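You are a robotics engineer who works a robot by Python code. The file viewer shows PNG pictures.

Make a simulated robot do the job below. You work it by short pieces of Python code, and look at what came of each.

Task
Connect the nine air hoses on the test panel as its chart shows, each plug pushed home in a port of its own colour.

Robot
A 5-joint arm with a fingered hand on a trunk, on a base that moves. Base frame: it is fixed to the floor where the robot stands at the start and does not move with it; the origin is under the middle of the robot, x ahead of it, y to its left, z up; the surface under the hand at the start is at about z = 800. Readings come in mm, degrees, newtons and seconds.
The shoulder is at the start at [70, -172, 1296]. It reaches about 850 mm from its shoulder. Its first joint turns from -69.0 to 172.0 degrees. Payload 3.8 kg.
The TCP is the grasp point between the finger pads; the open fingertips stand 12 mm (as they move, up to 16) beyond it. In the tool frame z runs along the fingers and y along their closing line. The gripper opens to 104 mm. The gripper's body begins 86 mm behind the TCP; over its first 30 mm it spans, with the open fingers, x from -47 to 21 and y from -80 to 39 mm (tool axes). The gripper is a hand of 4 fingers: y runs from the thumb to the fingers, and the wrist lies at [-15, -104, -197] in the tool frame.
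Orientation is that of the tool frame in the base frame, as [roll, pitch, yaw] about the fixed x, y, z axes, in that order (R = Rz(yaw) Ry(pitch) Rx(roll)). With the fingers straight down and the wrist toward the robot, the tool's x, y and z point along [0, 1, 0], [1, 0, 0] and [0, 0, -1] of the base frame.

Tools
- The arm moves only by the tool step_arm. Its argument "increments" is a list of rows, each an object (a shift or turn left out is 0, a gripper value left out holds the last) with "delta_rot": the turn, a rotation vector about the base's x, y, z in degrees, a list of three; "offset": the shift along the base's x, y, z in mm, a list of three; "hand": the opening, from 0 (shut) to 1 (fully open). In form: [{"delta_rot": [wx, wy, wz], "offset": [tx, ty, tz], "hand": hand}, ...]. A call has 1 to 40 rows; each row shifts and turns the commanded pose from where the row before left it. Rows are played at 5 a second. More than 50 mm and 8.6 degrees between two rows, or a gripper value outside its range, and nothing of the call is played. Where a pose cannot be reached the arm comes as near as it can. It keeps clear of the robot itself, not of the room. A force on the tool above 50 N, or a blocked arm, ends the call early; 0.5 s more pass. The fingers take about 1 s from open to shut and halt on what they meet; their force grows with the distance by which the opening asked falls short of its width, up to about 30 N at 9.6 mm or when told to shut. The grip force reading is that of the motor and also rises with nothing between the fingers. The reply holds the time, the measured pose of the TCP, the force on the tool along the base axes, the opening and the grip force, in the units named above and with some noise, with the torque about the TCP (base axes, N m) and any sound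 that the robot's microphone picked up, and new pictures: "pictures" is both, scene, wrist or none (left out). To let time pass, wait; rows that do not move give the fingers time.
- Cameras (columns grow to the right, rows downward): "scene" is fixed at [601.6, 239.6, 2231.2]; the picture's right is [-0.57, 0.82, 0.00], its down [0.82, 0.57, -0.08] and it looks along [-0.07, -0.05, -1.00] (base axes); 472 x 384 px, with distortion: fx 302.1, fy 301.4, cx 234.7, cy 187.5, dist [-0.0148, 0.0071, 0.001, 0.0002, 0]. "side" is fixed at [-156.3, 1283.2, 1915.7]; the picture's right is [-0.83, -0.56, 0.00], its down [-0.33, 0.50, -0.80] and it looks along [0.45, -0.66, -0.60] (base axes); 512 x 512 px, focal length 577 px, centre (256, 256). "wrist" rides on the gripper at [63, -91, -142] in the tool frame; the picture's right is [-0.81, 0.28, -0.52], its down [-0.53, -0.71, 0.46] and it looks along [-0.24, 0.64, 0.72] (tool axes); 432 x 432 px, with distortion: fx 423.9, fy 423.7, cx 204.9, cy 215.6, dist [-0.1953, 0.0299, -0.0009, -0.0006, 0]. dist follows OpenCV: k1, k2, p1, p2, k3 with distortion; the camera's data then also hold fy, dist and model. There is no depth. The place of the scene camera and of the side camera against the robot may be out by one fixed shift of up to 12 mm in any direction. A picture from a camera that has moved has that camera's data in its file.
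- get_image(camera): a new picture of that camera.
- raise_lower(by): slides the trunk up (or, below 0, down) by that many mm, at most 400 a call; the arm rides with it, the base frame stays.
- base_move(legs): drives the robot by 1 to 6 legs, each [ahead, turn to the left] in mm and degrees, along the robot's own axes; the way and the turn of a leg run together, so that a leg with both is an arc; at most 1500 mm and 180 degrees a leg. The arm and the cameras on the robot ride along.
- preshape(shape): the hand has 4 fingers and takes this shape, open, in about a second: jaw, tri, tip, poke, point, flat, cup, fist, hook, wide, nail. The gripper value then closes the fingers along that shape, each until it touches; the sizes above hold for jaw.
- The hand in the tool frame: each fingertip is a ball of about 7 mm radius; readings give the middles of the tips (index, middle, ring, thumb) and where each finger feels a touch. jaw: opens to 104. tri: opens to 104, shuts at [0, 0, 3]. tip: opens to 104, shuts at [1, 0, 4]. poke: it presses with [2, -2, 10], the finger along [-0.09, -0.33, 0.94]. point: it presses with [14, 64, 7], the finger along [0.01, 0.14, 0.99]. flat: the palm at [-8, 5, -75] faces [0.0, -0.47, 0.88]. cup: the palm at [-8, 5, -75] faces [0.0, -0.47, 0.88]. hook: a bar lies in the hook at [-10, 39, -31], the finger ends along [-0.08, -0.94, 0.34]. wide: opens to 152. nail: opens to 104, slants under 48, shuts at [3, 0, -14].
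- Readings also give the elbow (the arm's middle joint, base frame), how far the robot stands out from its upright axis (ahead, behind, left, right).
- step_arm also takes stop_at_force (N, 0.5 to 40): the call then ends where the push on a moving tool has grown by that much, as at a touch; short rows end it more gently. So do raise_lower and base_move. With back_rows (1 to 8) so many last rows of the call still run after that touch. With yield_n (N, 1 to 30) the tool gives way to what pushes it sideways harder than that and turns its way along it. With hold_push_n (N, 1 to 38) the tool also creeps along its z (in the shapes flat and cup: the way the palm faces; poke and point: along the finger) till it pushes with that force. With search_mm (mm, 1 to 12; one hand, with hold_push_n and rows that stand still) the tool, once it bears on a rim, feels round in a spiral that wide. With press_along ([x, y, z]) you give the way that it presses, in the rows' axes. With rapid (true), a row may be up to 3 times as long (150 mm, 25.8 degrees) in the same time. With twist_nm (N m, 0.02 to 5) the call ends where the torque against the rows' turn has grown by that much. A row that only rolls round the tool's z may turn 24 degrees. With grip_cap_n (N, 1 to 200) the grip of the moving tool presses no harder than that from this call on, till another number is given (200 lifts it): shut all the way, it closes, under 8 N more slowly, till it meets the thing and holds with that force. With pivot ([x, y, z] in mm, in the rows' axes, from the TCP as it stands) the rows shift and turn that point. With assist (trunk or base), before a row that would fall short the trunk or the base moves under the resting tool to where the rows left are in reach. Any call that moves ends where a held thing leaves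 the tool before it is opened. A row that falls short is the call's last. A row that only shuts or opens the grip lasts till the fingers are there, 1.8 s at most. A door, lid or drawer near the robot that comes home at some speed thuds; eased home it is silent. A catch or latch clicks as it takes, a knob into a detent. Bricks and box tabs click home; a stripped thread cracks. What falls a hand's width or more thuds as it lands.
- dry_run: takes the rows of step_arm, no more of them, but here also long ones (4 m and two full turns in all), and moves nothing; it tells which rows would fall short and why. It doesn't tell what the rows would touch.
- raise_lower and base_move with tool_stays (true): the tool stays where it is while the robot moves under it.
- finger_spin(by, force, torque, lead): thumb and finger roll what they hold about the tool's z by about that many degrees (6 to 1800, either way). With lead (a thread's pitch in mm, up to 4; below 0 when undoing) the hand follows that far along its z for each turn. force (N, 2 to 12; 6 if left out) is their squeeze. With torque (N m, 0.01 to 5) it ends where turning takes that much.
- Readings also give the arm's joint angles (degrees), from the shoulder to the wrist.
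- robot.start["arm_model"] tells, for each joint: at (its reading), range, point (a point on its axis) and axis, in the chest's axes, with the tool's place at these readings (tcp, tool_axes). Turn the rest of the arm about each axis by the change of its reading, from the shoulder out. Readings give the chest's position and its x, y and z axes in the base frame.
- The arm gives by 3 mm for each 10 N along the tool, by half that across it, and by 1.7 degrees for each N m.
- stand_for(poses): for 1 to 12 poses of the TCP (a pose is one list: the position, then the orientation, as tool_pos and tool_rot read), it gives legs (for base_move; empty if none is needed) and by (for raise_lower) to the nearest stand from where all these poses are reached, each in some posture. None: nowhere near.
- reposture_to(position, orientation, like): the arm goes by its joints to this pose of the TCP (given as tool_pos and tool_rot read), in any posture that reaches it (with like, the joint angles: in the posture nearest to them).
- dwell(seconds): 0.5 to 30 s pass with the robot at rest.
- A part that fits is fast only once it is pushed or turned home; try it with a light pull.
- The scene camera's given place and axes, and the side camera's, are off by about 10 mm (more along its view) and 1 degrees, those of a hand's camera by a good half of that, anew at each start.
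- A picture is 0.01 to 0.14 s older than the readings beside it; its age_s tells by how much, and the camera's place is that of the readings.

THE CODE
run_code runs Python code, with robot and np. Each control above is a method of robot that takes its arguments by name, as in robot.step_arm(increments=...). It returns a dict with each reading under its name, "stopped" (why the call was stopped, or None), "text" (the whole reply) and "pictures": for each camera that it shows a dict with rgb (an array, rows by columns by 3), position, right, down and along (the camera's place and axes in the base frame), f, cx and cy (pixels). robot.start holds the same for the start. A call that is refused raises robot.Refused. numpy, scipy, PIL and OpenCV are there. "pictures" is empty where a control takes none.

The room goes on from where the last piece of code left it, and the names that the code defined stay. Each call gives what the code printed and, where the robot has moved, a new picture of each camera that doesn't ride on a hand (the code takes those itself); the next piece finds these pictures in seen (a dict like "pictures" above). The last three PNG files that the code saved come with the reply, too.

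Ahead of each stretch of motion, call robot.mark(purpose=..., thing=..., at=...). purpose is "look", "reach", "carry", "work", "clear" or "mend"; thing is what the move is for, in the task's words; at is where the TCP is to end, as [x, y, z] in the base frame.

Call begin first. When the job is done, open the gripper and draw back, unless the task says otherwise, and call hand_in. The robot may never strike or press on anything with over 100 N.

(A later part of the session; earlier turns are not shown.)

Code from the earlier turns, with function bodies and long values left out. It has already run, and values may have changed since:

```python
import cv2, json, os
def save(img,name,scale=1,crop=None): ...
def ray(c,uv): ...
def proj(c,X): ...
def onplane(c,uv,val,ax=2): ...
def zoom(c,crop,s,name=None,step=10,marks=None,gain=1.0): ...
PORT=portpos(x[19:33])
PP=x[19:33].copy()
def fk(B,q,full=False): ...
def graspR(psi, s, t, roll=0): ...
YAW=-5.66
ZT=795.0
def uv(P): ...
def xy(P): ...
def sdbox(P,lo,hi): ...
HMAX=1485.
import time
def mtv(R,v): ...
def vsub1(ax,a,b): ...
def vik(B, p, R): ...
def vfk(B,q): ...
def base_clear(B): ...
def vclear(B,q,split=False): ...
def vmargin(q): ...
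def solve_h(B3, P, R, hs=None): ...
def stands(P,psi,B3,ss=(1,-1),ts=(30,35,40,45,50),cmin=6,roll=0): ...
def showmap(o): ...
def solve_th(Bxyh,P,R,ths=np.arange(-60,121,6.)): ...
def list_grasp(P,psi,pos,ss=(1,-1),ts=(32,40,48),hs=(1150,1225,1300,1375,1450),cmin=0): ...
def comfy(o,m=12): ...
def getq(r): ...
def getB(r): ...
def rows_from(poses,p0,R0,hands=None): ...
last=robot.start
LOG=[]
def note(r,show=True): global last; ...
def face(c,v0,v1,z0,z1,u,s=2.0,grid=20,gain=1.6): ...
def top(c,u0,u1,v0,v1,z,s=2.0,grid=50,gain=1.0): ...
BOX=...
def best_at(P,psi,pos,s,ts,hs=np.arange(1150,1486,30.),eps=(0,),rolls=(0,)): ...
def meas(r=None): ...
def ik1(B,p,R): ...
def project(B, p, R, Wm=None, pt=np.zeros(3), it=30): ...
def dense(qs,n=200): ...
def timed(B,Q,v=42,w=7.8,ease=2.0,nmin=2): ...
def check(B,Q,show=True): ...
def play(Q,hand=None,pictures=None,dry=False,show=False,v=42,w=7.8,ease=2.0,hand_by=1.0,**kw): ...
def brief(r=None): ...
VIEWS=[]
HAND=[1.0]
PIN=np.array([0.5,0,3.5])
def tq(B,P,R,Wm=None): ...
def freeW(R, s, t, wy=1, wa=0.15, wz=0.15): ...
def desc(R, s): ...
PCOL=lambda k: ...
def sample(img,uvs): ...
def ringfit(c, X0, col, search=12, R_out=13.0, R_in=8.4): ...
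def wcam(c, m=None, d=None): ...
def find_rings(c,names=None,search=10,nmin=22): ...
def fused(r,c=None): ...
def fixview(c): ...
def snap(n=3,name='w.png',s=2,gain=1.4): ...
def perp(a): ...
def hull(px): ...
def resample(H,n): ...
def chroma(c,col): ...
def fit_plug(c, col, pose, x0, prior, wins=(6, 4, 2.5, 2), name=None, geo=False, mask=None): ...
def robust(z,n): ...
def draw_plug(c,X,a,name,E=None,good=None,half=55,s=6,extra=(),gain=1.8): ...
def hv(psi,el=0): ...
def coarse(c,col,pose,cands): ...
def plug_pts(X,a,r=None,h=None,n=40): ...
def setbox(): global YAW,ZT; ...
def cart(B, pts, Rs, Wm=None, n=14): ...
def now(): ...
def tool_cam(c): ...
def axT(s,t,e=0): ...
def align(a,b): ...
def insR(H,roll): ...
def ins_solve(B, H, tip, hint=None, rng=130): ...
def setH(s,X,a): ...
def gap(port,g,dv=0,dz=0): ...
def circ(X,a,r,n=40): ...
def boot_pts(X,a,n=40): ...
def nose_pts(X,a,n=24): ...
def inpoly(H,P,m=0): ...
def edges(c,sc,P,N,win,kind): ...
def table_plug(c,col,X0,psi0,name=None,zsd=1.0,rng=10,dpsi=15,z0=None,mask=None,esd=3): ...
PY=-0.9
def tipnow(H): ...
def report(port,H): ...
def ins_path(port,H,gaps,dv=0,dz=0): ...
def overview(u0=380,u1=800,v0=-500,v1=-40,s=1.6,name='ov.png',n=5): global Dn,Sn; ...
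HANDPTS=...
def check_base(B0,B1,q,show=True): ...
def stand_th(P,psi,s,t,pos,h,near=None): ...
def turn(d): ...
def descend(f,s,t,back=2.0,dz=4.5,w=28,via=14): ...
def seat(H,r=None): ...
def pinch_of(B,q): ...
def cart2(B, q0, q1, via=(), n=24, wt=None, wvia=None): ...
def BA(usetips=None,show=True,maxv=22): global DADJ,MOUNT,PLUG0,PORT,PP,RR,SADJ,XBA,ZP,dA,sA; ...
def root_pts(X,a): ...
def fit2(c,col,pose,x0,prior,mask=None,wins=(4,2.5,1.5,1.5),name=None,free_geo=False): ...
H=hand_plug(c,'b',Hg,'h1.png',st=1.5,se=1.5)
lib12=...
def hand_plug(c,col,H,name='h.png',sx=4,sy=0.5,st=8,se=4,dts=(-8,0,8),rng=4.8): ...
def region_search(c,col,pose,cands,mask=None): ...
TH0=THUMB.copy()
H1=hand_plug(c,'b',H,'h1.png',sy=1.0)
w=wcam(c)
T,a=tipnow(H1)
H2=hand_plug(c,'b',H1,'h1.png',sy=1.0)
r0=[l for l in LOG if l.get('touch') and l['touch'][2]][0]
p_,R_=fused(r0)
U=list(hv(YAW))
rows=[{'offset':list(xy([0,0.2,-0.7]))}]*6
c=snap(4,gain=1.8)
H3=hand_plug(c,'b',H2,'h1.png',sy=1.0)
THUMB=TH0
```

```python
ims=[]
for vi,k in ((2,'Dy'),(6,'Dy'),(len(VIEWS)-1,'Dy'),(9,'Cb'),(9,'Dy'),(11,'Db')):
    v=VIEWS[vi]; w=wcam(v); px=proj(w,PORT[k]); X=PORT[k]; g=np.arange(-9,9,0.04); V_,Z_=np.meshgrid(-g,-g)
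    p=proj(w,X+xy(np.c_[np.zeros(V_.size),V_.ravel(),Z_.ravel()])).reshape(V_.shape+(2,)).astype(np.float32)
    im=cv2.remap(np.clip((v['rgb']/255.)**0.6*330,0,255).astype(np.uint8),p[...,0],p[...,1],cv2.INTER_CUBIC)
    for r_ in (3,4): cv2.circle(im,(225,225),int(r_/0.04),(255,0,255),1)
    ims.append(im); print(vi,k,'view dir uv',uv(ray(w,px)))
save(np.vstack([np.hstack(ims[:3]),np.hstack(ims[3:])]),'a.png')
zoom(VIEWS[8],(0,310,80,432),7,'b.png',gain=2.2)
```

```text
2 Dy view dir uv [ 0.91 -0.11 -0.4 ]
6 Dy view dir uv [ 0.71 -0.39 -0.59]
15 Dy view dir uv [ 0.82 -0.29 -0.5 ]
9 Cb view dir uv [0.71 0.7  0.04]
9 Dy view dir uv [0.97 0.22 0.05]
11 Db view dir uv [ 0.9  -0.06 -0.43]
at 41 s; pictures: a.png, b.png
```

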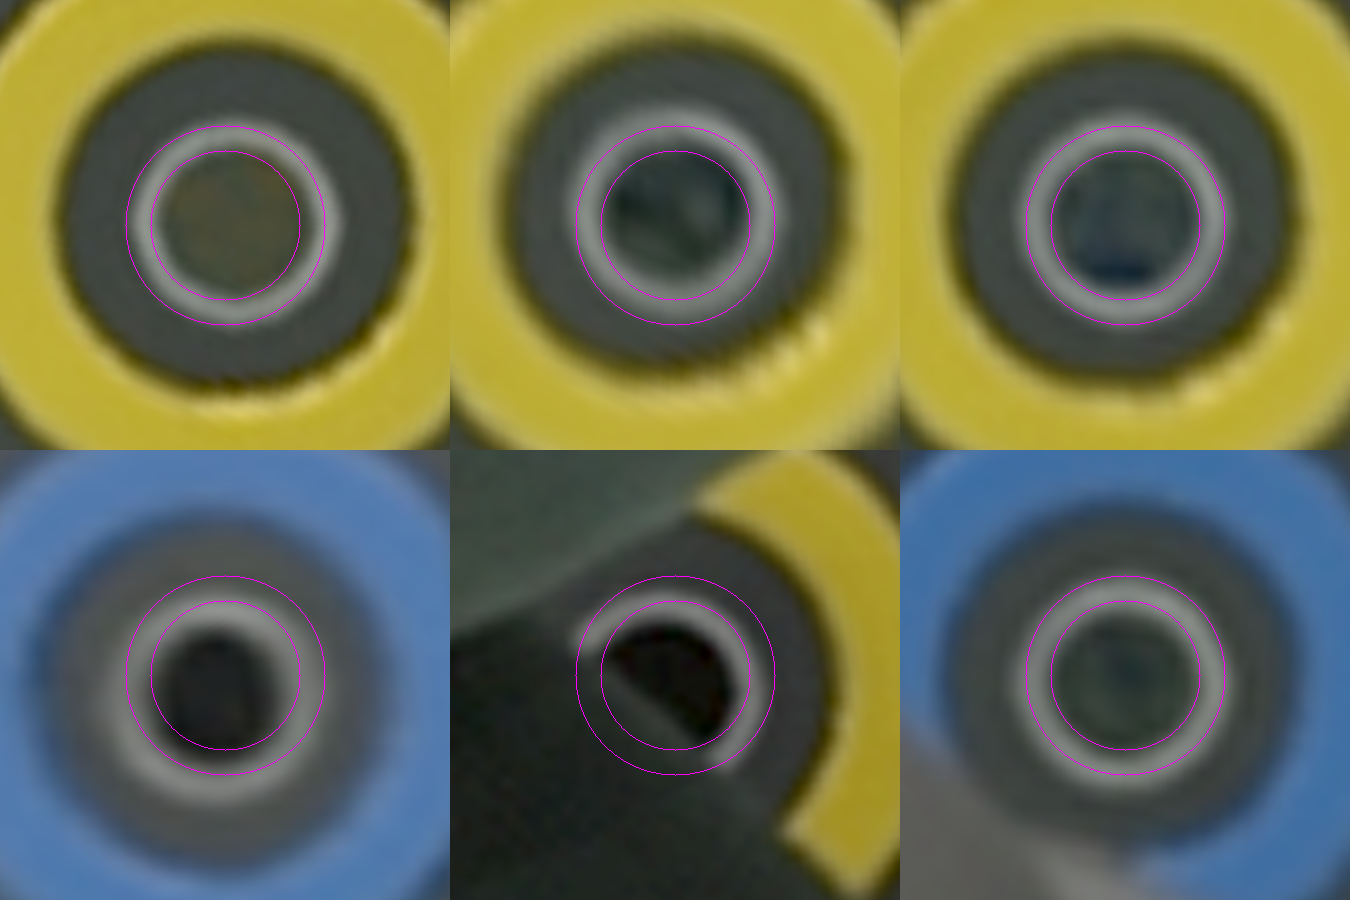

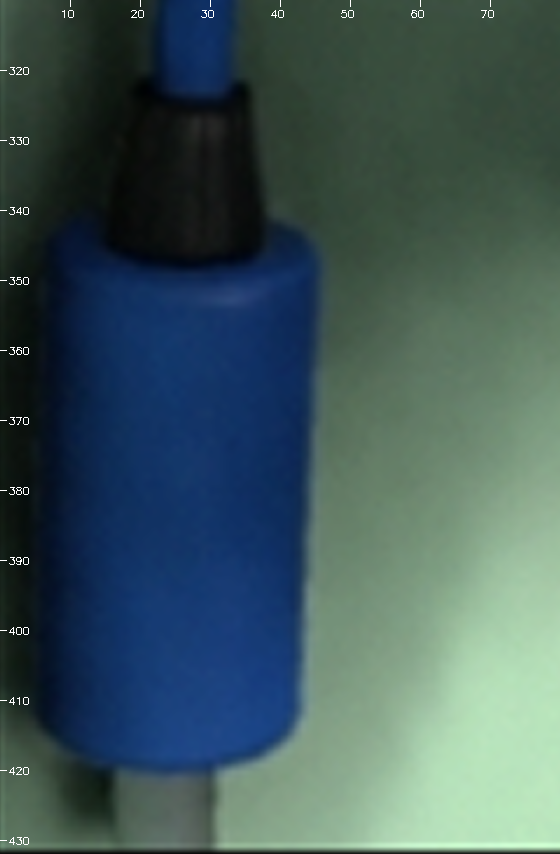

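```python
B,q0,pin,R0,bias=now(); Hm=setH(-1,H3['X'],axT(-1,54.7,-7)); T0=fk(B,q0)[0]+R0@(Hm['X']+Hm['a']*21.3)
o=ins_solve(B,Hm,T0); o.sort(key=lambda o:np.abs(o[1]-q0).max()); q1=o[0][1]; print(q0,q1,o[0][0])
Qs=[q0+(q1-q0)*f for f in (0.25,0.5,0.75,1)]; rows=rows_from([fk(B,q) for q in Qs],*fk(B,q0))
for i in range(3): rows[i]['offset']=list(np.array(rows[i]['offset'])+xy([0,-0.35,1.2]))
print(rows)
r=note(robot.step_arm(increments=rows,hold_push_n=3,press_along=U),False); brief(); report('Db',Hm)
c=snap(3,gain=1.8,name=None); THUMB=TH0+[0,-6]; H3=hand_plug(c,'b',Hm,'h0.png',sy=1.0); THUMB=TH0; report('Db',H3)
```

```text
[ -9.9  39.5 103.5 -71.3 -93.1] [  -7.85   38.41  102.82  -76.24 -101.86] -78.49210181065284
[{'offset': [np.float64(-0.06041753433595974), np.float64(-0.7453036510435012), np.float64(1.568)], 'delta_rot': [-1.403, 1.309, 0.691]}, {'offset': [np.float64(-0.09641753433595973), np.float64(-0.6423036510435012), np.float64(1.54)], 'delta_rot': [-1.368, 1.34, 0.708]}, {'offset': [np.float64(-0.13141753433595973), np.float64(-0.5413036510435012), np.float64(1.512)], 'delta_rot': [-1.332, 1.37, 0.726]}, {'offset': [-0.132, -0.092, 0.284], 'delta_rot': [-1.296, 1.4, 0.743]}]
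t 42.1 tcp uv [ 722.9 -224.6  872.8] B [ 108.9   11.    23.4 1295.3] q [  -8.1   38.7  103.2  -76.3 -101.6] F uv [-2.2 -1.4 -0.5] w 4.8 gf 26.4 bias [-0.4 -0.6  0.4] [-0.   0.  -0.2] stopped None
nose-port uv [-0.6 -1.9  2.6] axis off deg [-0.1  0.2]
in hand [ 3.02 -0.27  1.97 56.79 -6.32] sd [0.47 0.81 1.27 0.5  1.52] 60 63 0.4
nose-port uv [ 0.4 -2.9  1.9] axis off deg [-2.  -0.9]
at 42 s; pictures: scene, side, h0.png
```

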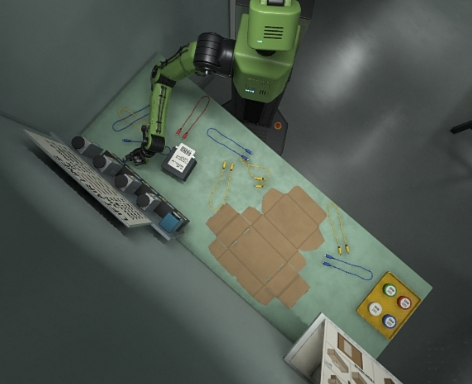

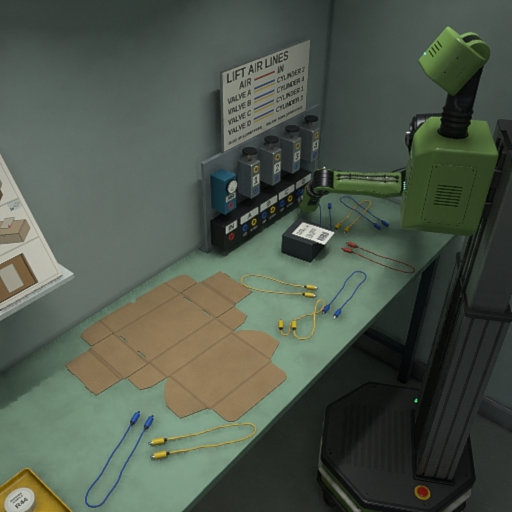

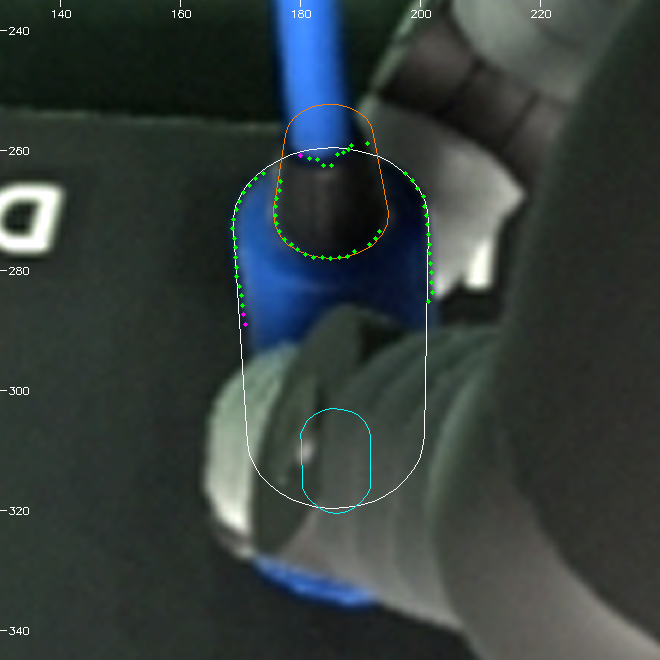

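```python
r=note(robot.step_arm(increments=[{}]*6,hold_push_n=14,press_along=U)); brief(); report('Db',H3)
c=snap(4,gain=1.8); THUMB=TH0+[0,-8]
t_=last.get('touch'); PY=(t_[0][1]+t_[3][1])/2 if t_ and t_[0] and t_[3] else 0
H4=hand_plug(c,'b',H3,'h1.png',sy=0.7); THUMB=TH0
if H4: seat(H4); report('Db',H4)
```

```text
time_s: 43.5
tool_pos: [701.0, -294.6, 873.8]
tool_rot: [-102.1, 5.3, -131.1]
ft_force: [-11.0, 1.1, 1.3]
mean force: [-9.48, 0.4, 0.54]
ft_torque: [0.01, 0.05, -0.05]
gripper_width: 5.5
grasp_force: 30.0
shape: tip
fingertips: [[1.3, 11.6, 5.6], [-8.0, -1.9, -59.2], [-26.1, -4.2, -66.2], [0.5, -9.8, 1.9]]
touch: [[1.2, 7.0, 3.6], -, -, [1.1, -4.3, 3.4]]
joint angles: [-7.2, 38.3, 0.0, 102.2, 0.0, -76.4, -102.1]
elbow: [321.5, -309.3, 1023.9]
joints allow a turn about the tool's z of: [0.0, 0.0]
trunk travel left (down, up): [-748.0, 192.0]
robot x, y, heading: [105.9, 8.1, 23.4]
stands out: [443.0, 272.0, 309.0, 533.0]
chest position: [106.7, 12.2, 1295.7]
chest axes: [[0.9179, 0.3967, 0.0018], [-0.3967, 0.9179, -0.0009], [-0.002, 0.0001, 1.0]]
t 43.5 tcp uv [ 726.6 -224.2  873.8] B [ 106.7   12.2   23.4 1295.7] q [  -7.2   38.3  102.2  -76.4 -102.1] F uv [-11.1   0.    1.3] w 5.5 gf 30.0 bias [ 2.5 -1.3  2.5] [-0.1 -0.2  0. ] stopped None
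nose-port uv [ 3.1 -2.4  2.1] axis off deg [-2.2 -1. ]
in hand [ 2.47  1.34  2.9  54.41 -4.59] sd [0.39 0.61 1.01 0.4  1.04] 59 59 0.15
plug centre from the tips middle: along -1.6, outward 0.8; tips apart 21.7 w 5.5 gf 30.0 [[1.2, 7.0, 3.6], None, None, [1.1, -4.3, 3.4]]
nose-port uv [ 4.  -1.2 -0.1] axis off deg [ 0.4 -2.2]
at 44 s; pictures: scene, side, w.png, h1.png
```

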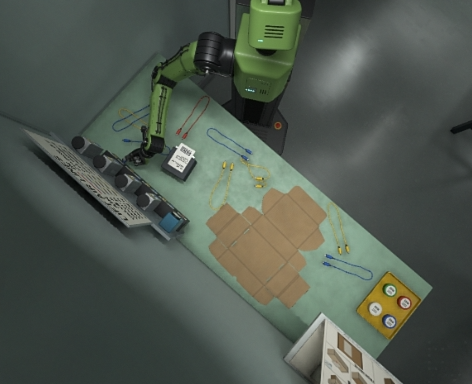

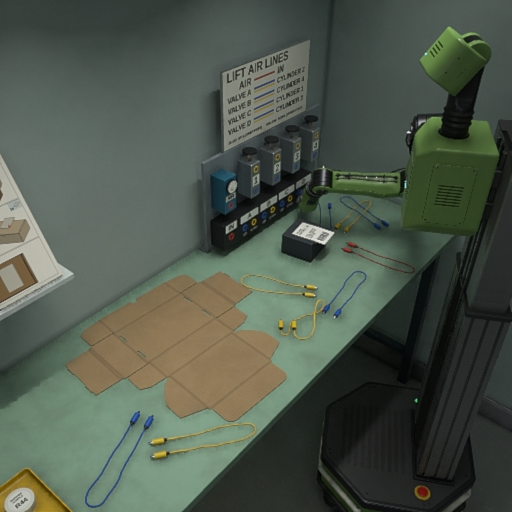

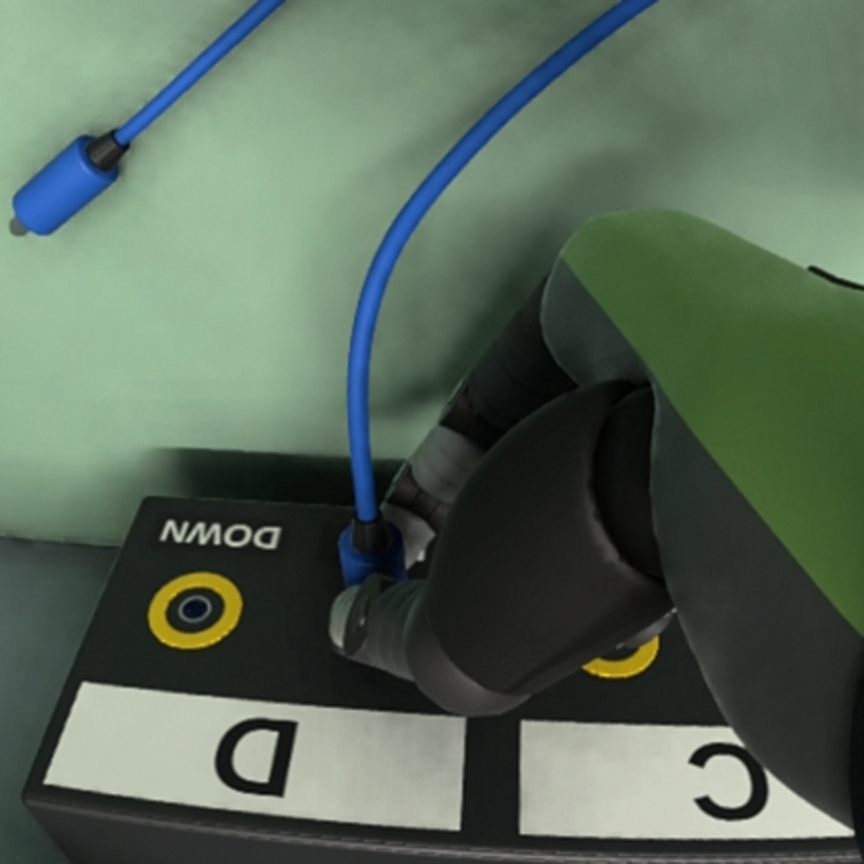

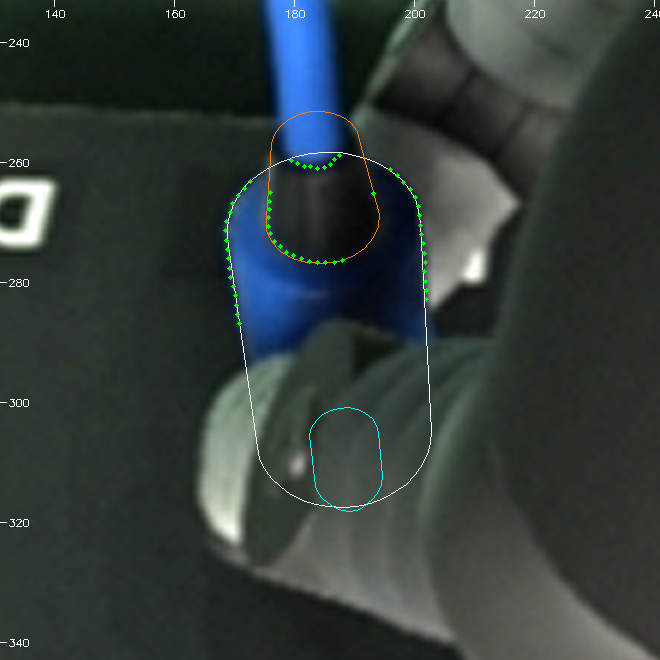

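```python
r=note(robot.step_arm(increments=[{}]*6,hold_push_n=19,press_along=U)); brief(); report('Db',H4)
def look_in(port,col,H,dy=-8,name='h1.png',w='w.png',**kw):
    global THUMB,PY
    c=snap(4,gain=1.8,name=w); THUMB=TH0+[0,dy]; t_=last.get('touch'); PY=0.7*(t_[0][1]+t_[3][1])/2 if t_ and t_[0] and t_[3] else -0.5
    Hn=hand_plug(c,col,H,name,**{'sy':0.6,**kw}); THUMB=TH0
    c['rg']=find_rings(c); d=[uv(f['X']-PORT[k]) for k,f in c['rg'].items() if f['n']>30]; print('rings',{k:(uv(f['X']-PORT[k])[1:].round(1).tolist(),round(f['rad'],2),f['n']) for k,f in c['rg'].items()})
    if Hn: seat(Hn); report(port,Hn)
    return Hn
H5=look_in('Db','b',H4)
```

```text
time_s: 44.9
tool_pos: [704.3, -294.0, 873.1]
tool_rot: [-102.2, 5.2, -131.3]
ft_force: [-16.3, 3.6, 1.2]
mean force: [-12.92, 1.89, 0.85]
ft_torque: [-0.01, -0.03, -0.02]
gripper_width: 5.8
grasp_force: 30.3
shape: tip
fingertips: [[1.5, 12.2, 4.3], [-8.0, -1.9, -59.2], [-26.1, -4.2, -66.2], [0.5, -9.8, 1.9]]
touch: [[1.3, 8.6, 4.1], -, -, [1.7, -4.7, 2.7]]
joint angles: [-6.1, 38.0, 0.0, 101.0, 0.0, -76.3, -103.0]
elbow: [322.5, -309.1, 1024.9]
joints allow a turn about the tool's z of: [0.0, 0.0]
trunk travel left (down, up): [-748.0, 192.0]
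robot x, y, heading: [105.9, 8.1, 23.4]
stands out: [448.0, 272.0, 309.0, 535.0]
chest position: [105.0, 13.3, 1295.2]
chest axes: [[0.9179, 0.3968, 0.0025], [-0.3968, 0.9179, -0.0015], [-0.0029, 0.0003, 1.0]]
heard: snap
t 44.9 tcp uv [ 729.8 -223.3  873.1] B [ 105.    13.3   23.4 1295.2] q [  -6.1   38.   101.   -76.3 -103. ] F uv [-16.6   2.    1.2] w 5.8 gf 30.3 bias [ 2.3 -1.2  2.7] [ 0.  -0.3 -0.1] stopped None
nose-port uv [ 7.3 -0.4 -0.9] axis off deg [ 0.3 -2.4]
in hand [ 3.    1.43  2.48 57.41 -5.37] sd [0.36 0.55 0.92 0.45 1.43] 64 67 0.34
rings {'Dy': ([-0.2, -0.6], np.float64(11.79), 48)}
plug centre from the tips middle: along -1.6, outward 1.3; tips apart 22.2 w 5.8 gf 30.3 [[1.3, 8.6, 4.1], None, None, [1.7, -4.7, 2.7]]
nose-port uv [ 6.6 -1.7 -0.8] axis off deg [-2.8 -2.2]
at 45 s; pictures: scene, side, w.png, h1.png
```

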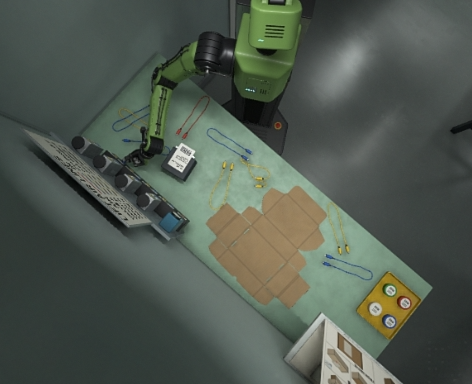

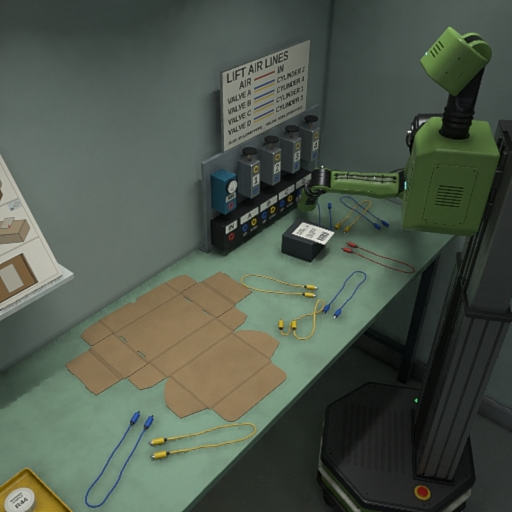

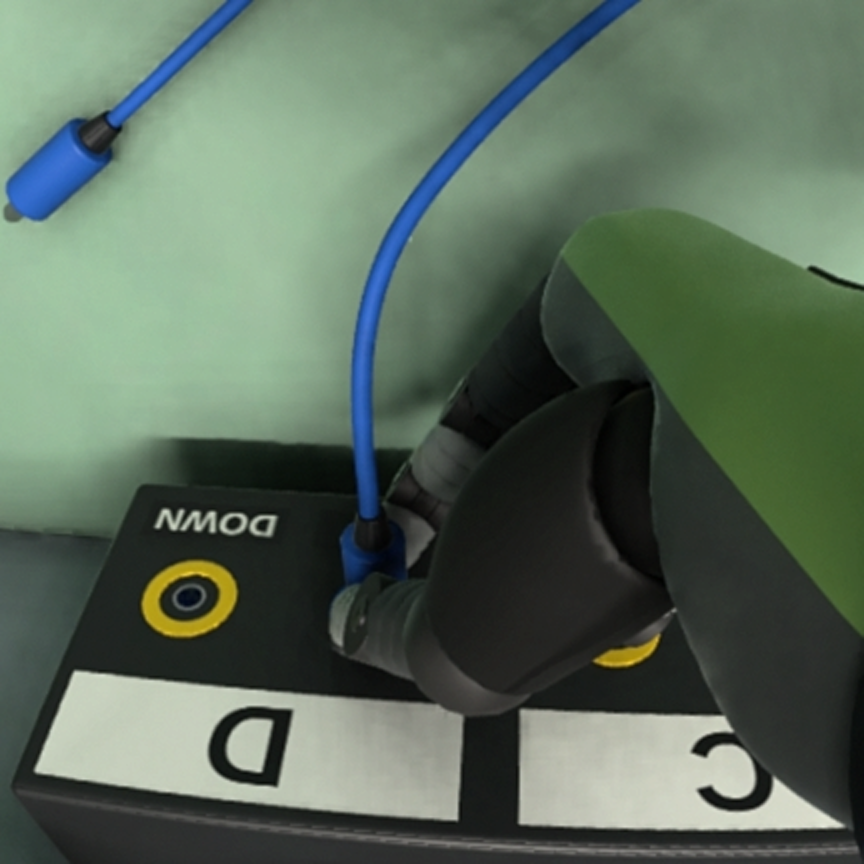

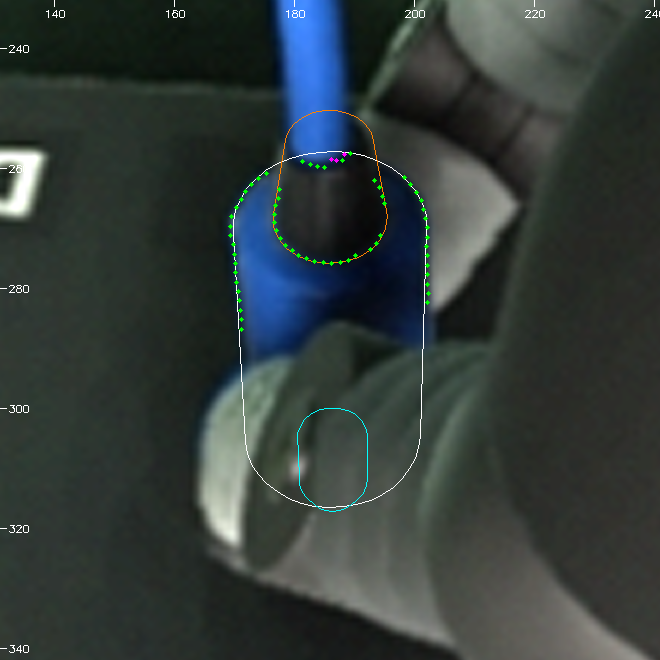

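```python
r=note(robot.step_arm(increments=[{}]*9,hold_push_n=4,press_along=list(-hv(YAW)))); brief(); report('Db',H5)
H6=look_in('Db','b',H5,dy=-3)
```

```text
time_s: 47.0
tool_pos: [700.0, -293.3, 872.9]
tool_rot: [-101.9, 5.6, -130.6]
ft_force: [6.6, -3.5, 2.4]
mean force: [1.57, -2.29, 1.96]
ft_torque: [0.01, -0.12, -0.08]
gripper_width: 5.2
grasp_force: 30.2
shape: tip
fingertips: [[1.5, 12.2, 4.3], [-8.0, -1.9, -59.2], [-26.1, -4.2, -66.2], [-1.6, -9.3, 1.7]]
touch: [[-0.4, 7.8, 3.3], -, -, [-0.8, -5.6, 3.6]]
joint angles: [-7.7, 38.7, 0.0, 102.8, 0.0, -76.0, -101.7]
elbow: [321.8, -312.5, 1028.9]
joints allow a turn about the tool's z of: [0.0, 0.0]
trunk travel left (down, up): [-748.0, 192.0]
robot x, y, heading: [106.0, 8.1, 23.4]
stands out: [444.0, 272.0, 309.0, 533.0]
chest position: [109.6, 10.4, 1294.9]
chest axes: [[0.9178, 0.3969, -0.0003], [-0.3969, 0.9178, 0.0007], [0.0006, -0.0005, 1.0]]
t 47.0 tcp uv [ 725.4 -223.   872.9] B [ 109.6   10.4   23.4 1294.9] q [  -7.7   38.7  102.8  -76.  -101.7] F uv [ 6.9 -2.8  2.4] w 5.2 gf 30.2 bias [-1.4  1.5  0. ] [-0.1 -0.   0.1] stopped None
nose-port uv [ 3.6 -2.   0. ] axis off deg [-2.2 -1.6]
in hand [ 0.84  0.76  4.   59.57 -3.4 ] sd [0.37 0.54 0.93 0.47 1.2 ] 61 63 0.33
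rings {'Dy': ([-0.1, -0.9], np.float64(11.82), 48)}
plug centre from the tips middle: along 0.5, outward 1.3; tips apart 21.9 w 5.2 gf 30.2 [[-0.4, 7.8, 3.3], None, None, [-0.8, -5.6, 3.6]]
nose-port uv [ 6.1 -1.8 -0.3] axis off deg [-3.9 -4. ]
at 47 s; pictures: scene, side, w.png, h1.png
```

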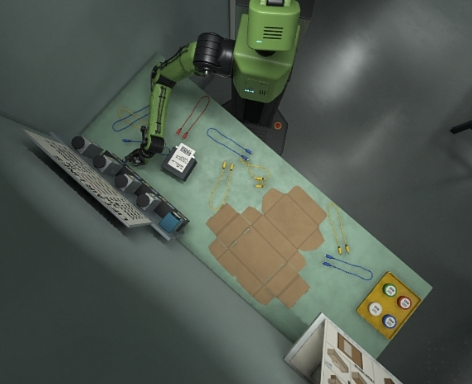

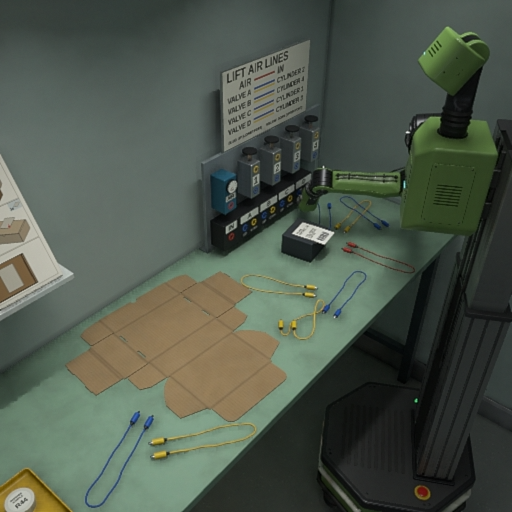

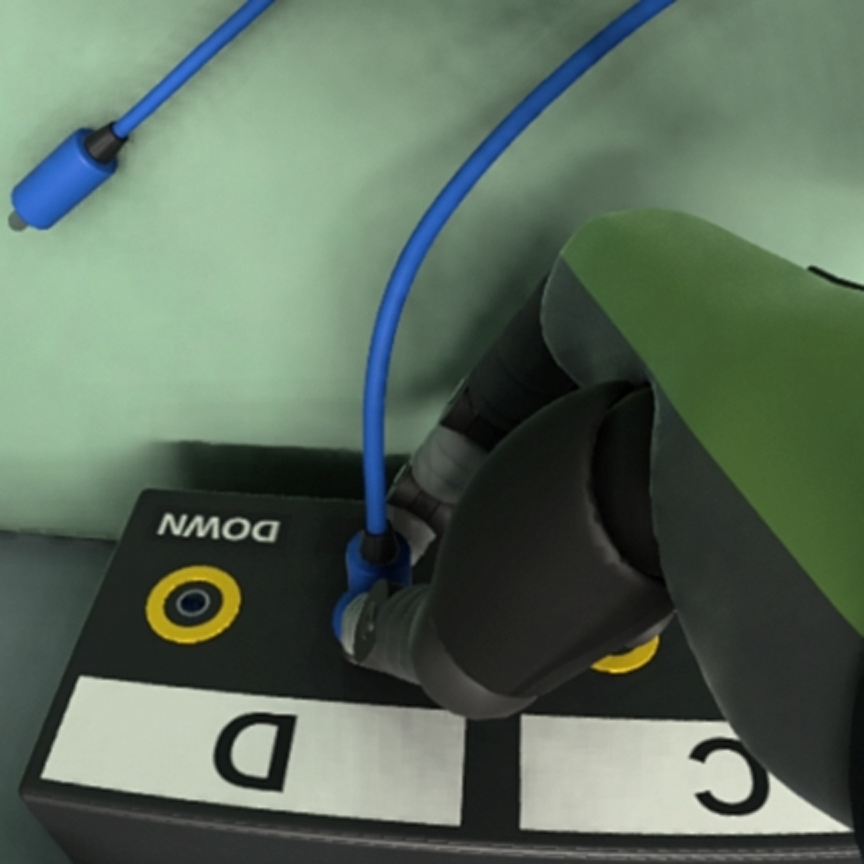

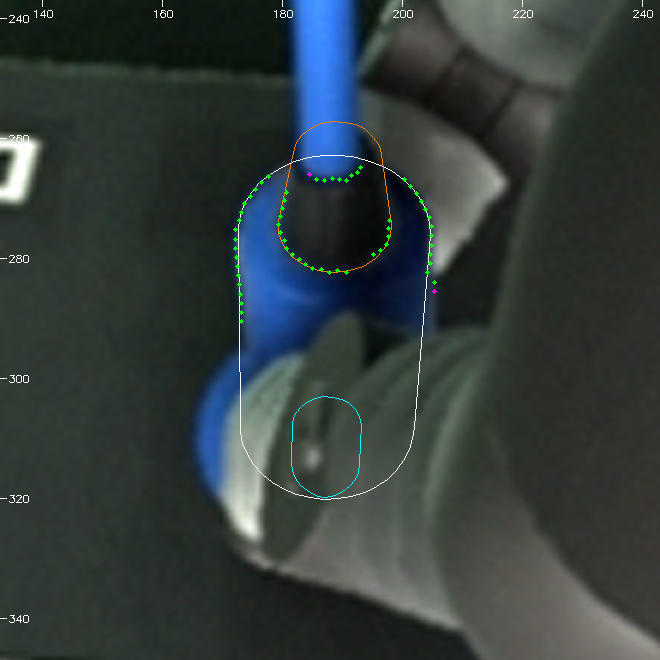

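```python
lib13=r'''
DONE=[]
def nb_clear(B,q,skip=()):
    # hand against plugs already in their ports
    ks=[k for k in DONE if k not in skip]
    if not ks: return np.full(len(q),99.)
    p,R,_=vfk(B,q); HP=np.vstack([HANDPTS,[[0,17,3,8],[0,-17,3,8],[2,22,-10,8],[0,-24,-14,9]]]); Hs=uv((p[:,None]+np.einsum('nij,kj->nki',R,HP[:,:3])).reshape(-1,3)); d=np.full(len(Hs),99.)
    for k in ks:
        c=uv(PORT[k])
        for u0,u1,r in((-24,0,7),(-48,-24,3)):
            du=Hs[:,0]-np.clip(Hs[:,0],c[0]+u0,c[0]+u1); d=np.minimum(d,np.sqrt(du**2+(Hs[:,1]-c[1])**2+(Hs[:,2]-c[2])**2)-r)
    return (d.reshape(len(q),-1)-HP[:,3]).min(1)
def nomH(s,t): return setH(s,PIN+axT(s,t)*1.5,axT(s,t))
def ins_eval(B,H,port):
    out=[]
    for ro,q in ins_solve(B,H,gap(port,-8),rng=112):
        o2=ins_solve(B,H,gap(port,30),hint=ro)
        if not o2: continue
        Q=np.array([q,o2[0][1]]); Bn=np.tile(B,(2,1)); ch,ca=vclear(Bn,Q,True)
        out.append(dict(roll=round(ro),q=q.round(0),m=round(min(vmargin(Q).min(),q[2]-12)),ch=round(ch.min()),ca=round(ca.min()),nb=round(nb_clear(Bn,Q,(port,)).min())))
    return out
def plan(P,psi,port,pos=None,ss=(1,-1),n=6,B0=None,hs=None,need_ins=True,ts=None):
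    B0=getB(last) if B0 is None else np.array(B0,float); poss=[B0[:2]] if pos is None else pos; qn=getq(last); out=[]; P=np.r_[P[:2],ZP+1]
    for pos in poss:
      for s in ss:
        for t in (ts or ((44,47,49) if s==1 else (48,52,56))):
            R=graspR(psi,s,t); Pt=P-R@PIN; hh=np.r_[B0[3],np.arange(1160,HMAX,40.)] if hs is None else hs
            B1,q1=solve_th(np.array([[*pos,h] for h in hh]),Pt,R,np.arange(-90,121,3.)); B2,q2=solve_h(np.array([[*pos,B0[2]]]),Pt,R,np.linspace(1100,HMAX,30))
            Bs=np.vstack([B1,B2]); qs=np.vstack([q1,q2])
            if not len(Bs): continue
            ch,ca=vclear(Bs,qs,True); m=np.minimum(vmargin(qs),qs[:,2]-15); bc=base_clear(Bs); nb=nb_clear(Bs,qs)
            for i in np.nonzero((m>5)&(ch>1)&(ca>25)&(bc>25)&(nb>3))[0]:
                B,q=Bs[i],qs[i]; qp=tq(B,P-hv(psi)*15+[0,0,30],R)
                if qp is None or vmargin(qp[None])[0]<2 or vclear(B[None],qp[None],True)[1][0]<20: continue
                dth,dh=abs(B[2]-B0[2]),abs(B[3]-B0[3]); cost=dth*0.6+(6 if dth>0.3 else 0)+dh/15+(5 if dh>2 else 0)+np.linalg.norm(B[:2]-B0[:2])/8+max(0,15-m[i])+np.abs(q-qn).max()/25+(3 if s==-1 else 0)+abs(t-(48 if s==1 else 53))*0.4
                io=[o for o in ins_eval(B,nomH(s,t),port) if o['m']>3 and o['ch']>2 and o['ca']>22 and o['nb']>3] if port else []
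                if io: io.sort(key=lambda o:np.abs(o['q']-q).max()); cost+=np.abs(io[0]['q']-q).max()/25+max(0,10-io[0]['nb'])
                elif port: cost+=18
                out.append(dict(cost=round(cost,1),s=s,t=t,B=B,q=q,ch=round(ch[i]),ca=round(ca[i]),m=round(m[i]),nb=round(nb[i]),ins=io[0] if io else None))
    out.sort(key=lambda o:o['cost'])
    for o in out[:n]: print(o['cost'],'s',o['s'],'t',o['t'],'B',o['B'].round(1),'q',o['q'].round(0),'clr',o['ch'],o['ca'],o['nb'],'m',o['m'],'ins',o['ins'])
    return out
'''
exec(lib13); DONE.append('Db')
c=VIEWS[-1]; X0=onplane(wcam(c),(32,89),ZP); fb=table_plug(c,'b',X0,-63,'h1.png',dpsi=20)
opts=plan(fb['X'],fb['x'][3],'3b',n=8)
```

```text
on bench [ 662.24 -309.2   806.91] [-60.9  -0.1] sd [0.37 0.56 0.91 0.22 0.59] 126 126 0.15
32.3 s -1 t 48 B [ 109.6   10.4   -1.8 1294.9] q [ -2.  22.  93. -36. -35.] clr 16 104 37 m 45 ins {'roll': -53, 'q': array([  24.,    6.,  106.,  -94., -122.]), 'm': 17, 'ch': 27, 'ca': 117, 'nb': 63}
35.4 s -1 t 52 B [ 109.6   10.4  -11.7 1294.9] q [  4.   9.  88. -32. -55.] clr 14 94 35 m 32 ins {'roll': -48, 'q': array([  26.,   -6.,  101.,  -89., -132.]), 'm': 17, 'ch': 28, 'ca': 124, 'nb': 63}
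37.7 s -1 t 48 B [ 109.6   10.4   -0.5 1280. ] q [ -4.  25.  97. -38. -32.] clr 16 104 37 m 47 ins {'roll': -54, 'q': array([  25.,    8.,  108.,  -97., -121.]), 'm': 14, 'ch': 27, 'ca': 117, 'nb': 63}
38.8 s -1 t 48 B [ 109.6   10.4    3.6 1240. ] q [ -9.  34. 105. -45. -20.] clr 16 103 37 m 39 ins {'roll': -58, 'q': array([  27.,   13.,  113., -105., -120.]), 'm': 6, 'ch': 28, 'ca': 89, 'nb': 63}
39.7 s -1 t 48 B [ 109.6   10.4   -3.6 1320. ] q [ -0.  18.  87. -31. -40.] clr 16 104 37 m 41 ins {'roll': -51, 'q': array([  23.,    4.,  103.,  -89., -123.]), 'm': 22, 'ch': 26, 'ca': 116, 'nb': 63}
40.5 s -1 t 56 B [ 109.6   10.4  -18.9 1294.9] q [  8.  -0.  82. -27. -68.] clr 12 83 33 m 23 ins {'roll': -47, 'q': array([  27.,  -14.,   97.,  -85., -141.]), 'm': 9, 'ch': 30, 'ca': 132, 'nb': 63}
41.1 s -1 t 52 B [ 109.6   10.4  -11.  1280. ] q [  4.  10.  91. -35. -54.] clr 14 94 35 m 33 ins {'roll': -49, 'q': array([  28.,   -5.,  103.,  -92., -131.]), 'm': 18, 'ch': 28, 'ca': 123, 'nb': 63}
42.3 s -1 t 52 B [ 109.6   10.4   -8.  1240. ] q [  2.  15. 100. -43. -47.] clr 14 61 35 m 38 ins {'roll': -51, 'q': array([  30.,   -2.,  108.,  -99., -130.]), 'm': 12, 'ch': 29, 'ca': 91, 'nb': 63}
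at 47 s; pictures: h1.png
```

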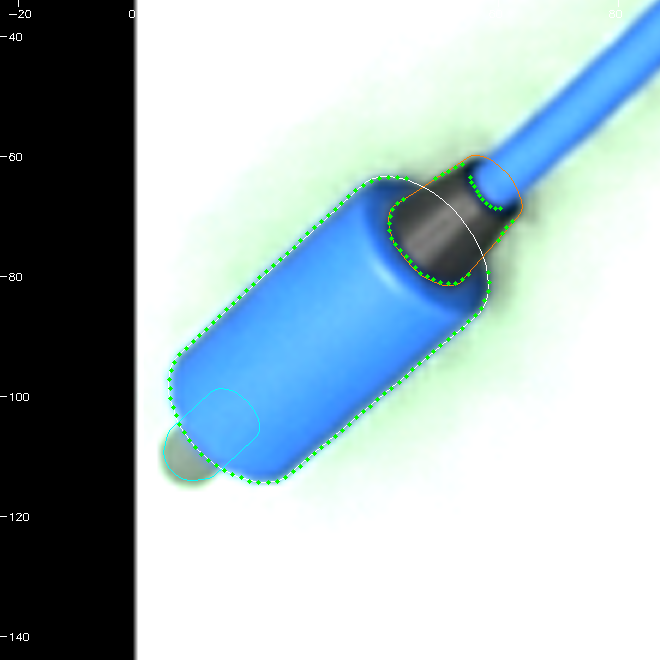

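```python
lib14=r'''
def ik_tip(B,P,wr,q):
    q=np.array(q,float); q[3:]=wr; Bn=np.tile(B,(4,1))
    for it in range(40):
        Qs=np.tile(q,(4,1)); Qs[1,0]+=.1; Qs[2,1]+=.1; Qs[3,2]+=.1; p,R,_=vfk(Bn,Qs); p=p+R@PIN; e=P-p[0]
        if np.linalg.norm(e)<0.05: return q
        J=(p[1:]-p[0]).T/.1; dq=np.linalg.solve(J.T@J+0.01*np.eye(3),J.T@e); q[:3]+=dq*min(1,10/np.abs(dq).max())
    return None
HOSES={}
def hose_clear(B,q,skip=()):
    pts=[v for k,v in HOSES.items() if k not in skip]
    if not pts: return np.full(len(q),99.)
    pts=np.vstack(pts); p,R,_=vfk(B,q); HP=np.vstack([HANDPTS,[[0,20,3,9],[0,-20,3,9],[-15,-104,-197,48]]]); Hs=p[:,None]+np.einsum('nij,kj->nki',R,HP[:,:3])
    from scipy.spatial import cKDTree
    return (cKDTree(pts).query(Hs.reshape(-1,3))[0].reshape(len(q),-1)-HP[:,3]).min(1)
def allclear(Bn,Q,skip=()):
    ch,ca=vclear(Bn,Q,True); p,R,_=vfk(Bn,Q); P=uv(p+R@PIN); d=np.full(len(P),1e9)
    for k,(lo,hi) in BOX.items(): d=np.minimum(d,sdbox(P,lo,hi))
    return np.minimum(ch,d-12),ca,np.minimum(nb_clear(Bn,Q,skip),hose_clear(Bn,Q,skip)),P
def seglen(P): return np.linalg.norm(np.diff(P,axis=0),axis=1).sum()
def basepath(B0,B1,order='th'):
    Bm=np.array(B0,float).copy()
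    if order=='th': Bm[:3]=B1[:3]
    else: Bm[3]=B1[3]
    f=np.linspace(0,1,9)[:,None]; return np.vstack([B0+(Bm-B0)*f,Bm+(B1-Bm)*f])
def transit(B0,qa,B1,qb,Bs=None,minc=22,minh=8,N=500,seed=0,zmin=None,show=True):
    # joint posture to hold while the base and trunk move between arm postures qa and qb
    rg=np.random.default_rng(seed); Pa,Pb=pinch_of(B0,qa),pinch_of(B1,qb); best=None; zmin=zmin or ZT+45
    lim=lambda B,q:[v[0] for v in allclear(np.array([B]),np.array([q]))[:3]]; la,lb=lim(B0,qa),lim(B1,qb)
    need=lambda l:(min(minc,l[0]-2),min(30,l[1]-3),min(minh,l[2]-2))
    paths=[Bs] if Bs is not None else [basepath(B0,B1,o) for o in (('th','h') if abs(B0[3]-B1[3])>2 and np.abs(B0[:3]-B1[:3]).max()>0.3 else ('th',))]
    for it in range(N):
        if it==0: qm=np.array(qb)
        elif it==1: qm=np.array(qa)
        elif best is not None and it%2: qm=best[1]+rg.normal(size=5)*np.array([4,4,5,6,8])*rg.uniform(0.2,1.5)
        else: f=rg.uniform(); qm=qa+(qb-qa)*f+rg.normal(size=5)*np.array([12,12,15,15,5])*rg.uniform(0,1.5)
        if vmargin(qm[None])[0]<3: continue
        f=np.linspace(0,1,9)[:,None]; Q1=qa+(qm-qa)*f; Q2=qm+(qb-qm)*f
        for ip,Bp_ in enumerate(paths):
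            n=len(Bp_); Bn=np.vstack([np.tile(B0,(9,1)),Bp_,np.tile(B1,(9,1))]); Q=np.vstack([Q1,np.tile(qm,(n,1)),Q2]); ch,ca,cn,P=allclear(Bn,Q)
            da,db=np.linalg.norm(P-uv(Pa),axis=1),np.linalg.norm(P-uv(Pb),axis=1); pen=0
            for j,(v,full) in enumerate(((ch,minc),(ca,30),(cn,minh))):
                req=np.minimum(full,np.minimum(need(la)[j]+da*0.25,need(lb)[j]+db*0.25)); pen+=np.maximum(0,req-v).max()*(1 if j<2 else 0.5)
            pen+=np.maximum(0,np.minimum(zmin,np.minimum(Pa[2]+da*0.3,Pb[2]+db*0.3))-2-P[:,2]).max()
            cost=pen*60+seglen(P)+1.5*(np.abs(qm-qa)@[1,1,1,.7,.4]+np.abs(qb-qm)@[1,1,1,.7,.4])-(80 if it<2 else 0)
            if best is None or cost<best[0]: best=(cost,qm,pen,ip,P,(ch.min(),ca.min(),cn.min()))
    if show: print('transit q',best[1].round(0),'penalty %.1f'%best[2],'order',best[3],'clr',np.round(best[5]),'pinch uv',best[4][[0,4,8,-9,-5,-1]].round(0).astype(int).tolist())
    return best
def release(w=30):
    r=note(robot.step_arm(increments=[{'hand':w/104}]),False); HAND[0]=w/104; return r
def retreat_q(d=42,back=14,up=0):
    B,q0,pin,R0,bias=now(); return [tq(B,pin-R0[:,2]*d*f+xy([-back*f,0,up*f]),R0) for f in (0.5,1)]
def pre_q(B,P,psi,s,t,back=15,up=32): return tq(B,np.r_[P[:2],ZP]-hv(psi)*back+[0,0,up],graspR(psi,s,t))
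'''
exec(lib14)
robot.mark(purpose='clear',thing='blue air hose plug in valve D',at=list((meas()[0]+xy([-45,25,10])).round(0)))
release(); brief(); c=snap(4,gain=1.8)
B,q0,pin,R0,bias=now(); qr=retreat_q()
B1,qg=stand_th(np.r_[fb['X'][:2],ZP+1],fb['x'][3],-1,50,B[:2],B[3],near=-5); qp=pre_q(B1,fb['X'],fb['x'][3],-1,50); print(B1,qp)
t0=time.time(); tr=transit(B,qr[1],B1,qp,zmin=880); print(time.time()-t0)
```

```text
t 49.3 tcp uv [ 725.3 -222.7  873.3] B [ 108.8   13.    23.4 1294.7] q [  -7.6   38.7  102.7  -76.1 -101.8] F uv [-0.5  0.1 -0.9] w 29.7 gf 0.0 bias [-0.9 -0.3  0.5] [ 0.  -0.1  0.1] stopped None
[ 108.8    13.     -6.17 1294.7 ] [ -0.57  16.13  99.04 -40.88 -44.08]
transit q [  -9.   41.  122.  -89. -103.] penalty 0.0 order 0 clr [22. 62. 23.] pinch uv [[681, -202, 881], [694, -190, 918], [704, -180, 955], [526, -448, 955], [588, -390, 885], [654, -297, 839]]
3.6625945568084717
at 49 s; pictures: scene, side, w.png
```

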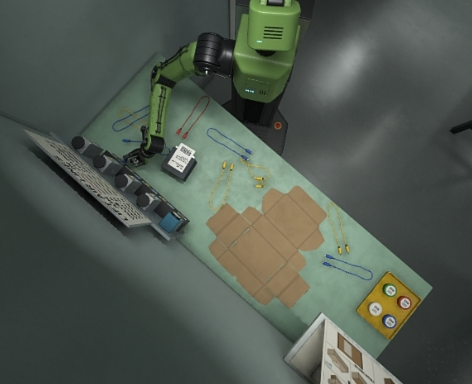

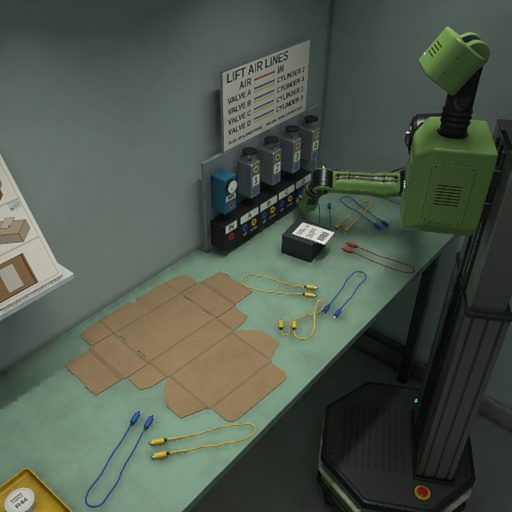

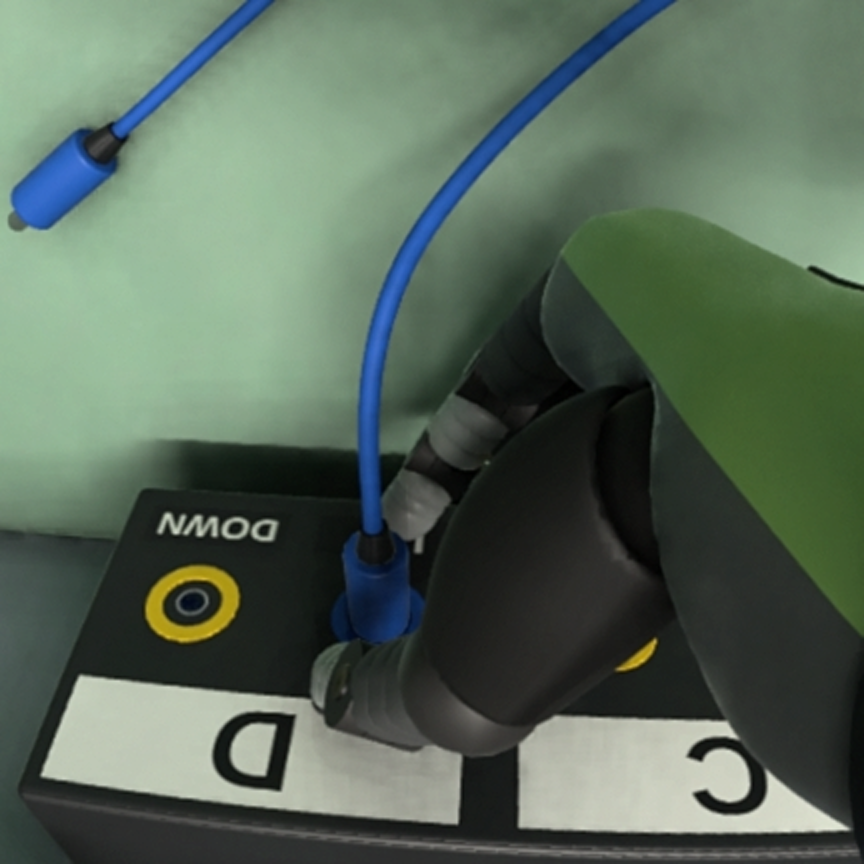

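```python
def seated(c,port,name='h1.png',mask=None):
    w=wcam(c); col=PCOL(port); pose=lambda x:(PORT[port]+xy([x[0]-21.3,x[1],x[2]]),hv(YAW+x[3],x[4]))
    x0=region_search(w,col,pose,[[d,0,0,0,0] for d in np.arange(0,12,1.)],mask)
    f=fit2(w,col,pose,x0,lambda x:[x[1]/0.5,x[2]/0.5,x[3]/2,x[4]/2],mask,name=name)
    print(port,'depth, dv, dz, angles',None if f is None else (f['x'].round(1),f['sd'].round(1),f['n'],f['N'])); return f
f=seated(VIEWS[-1],'Db')
w=wcam(VIEWS[2]); print(uv(onplane(w,np.array([[183,372],[165,430],[203,376],[187,430]]),800)))
w=wcam(VIEWS[3]); print(uv(onplane(w,np.array([[241,376],[227,430],[264,380],[249,430]]),800)))
zoom(VIEWS[3],(180,330,432,432),4,'a.png',20,gain=2.0)
BOX['wall']=([-2000,-900,0],[2000,-485,3000])
_sb=setbox
def setbox():
    _sb(); BOX['wall']=([-2000,-900,0],[2000,-485,3000])
tr=transit(B,qr[1],B1,qp,zmin=880,minc=45)
```

```text
Db depth, dv, dz, angles (array([ 8.3,  0.6,  0.1, -0.4, -3. ]), array([0.6, 0.1, 0.5, 0.2, 0.4]), 93, 94)
[[ 735.29 -496.89  800.  ]
 [ 689.8  -500.45  800.  ]
 [ 753.73 -529.56  800.  ]
 [ 706.25 -531.6   800.  ]]
[[ 761.86 -495.34  800.  ]
 [ 723.94 -498.17  800.  ]
 [ 787.62 -541.12  800.  ]
 [ 742.94 -536.34  800.  ]]
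transit q [-19.  48. 127. -72. -57.] penalty 0.1 order 0 clr [22. 30. 23.] pinch uv [[681, -202, 881], [686, -188, 918], [684, -163, 950], [517, -424, 950], [578, -384, 885], [654, -297, 839]]
at 49 s; pictures: h1.png, a.png
```

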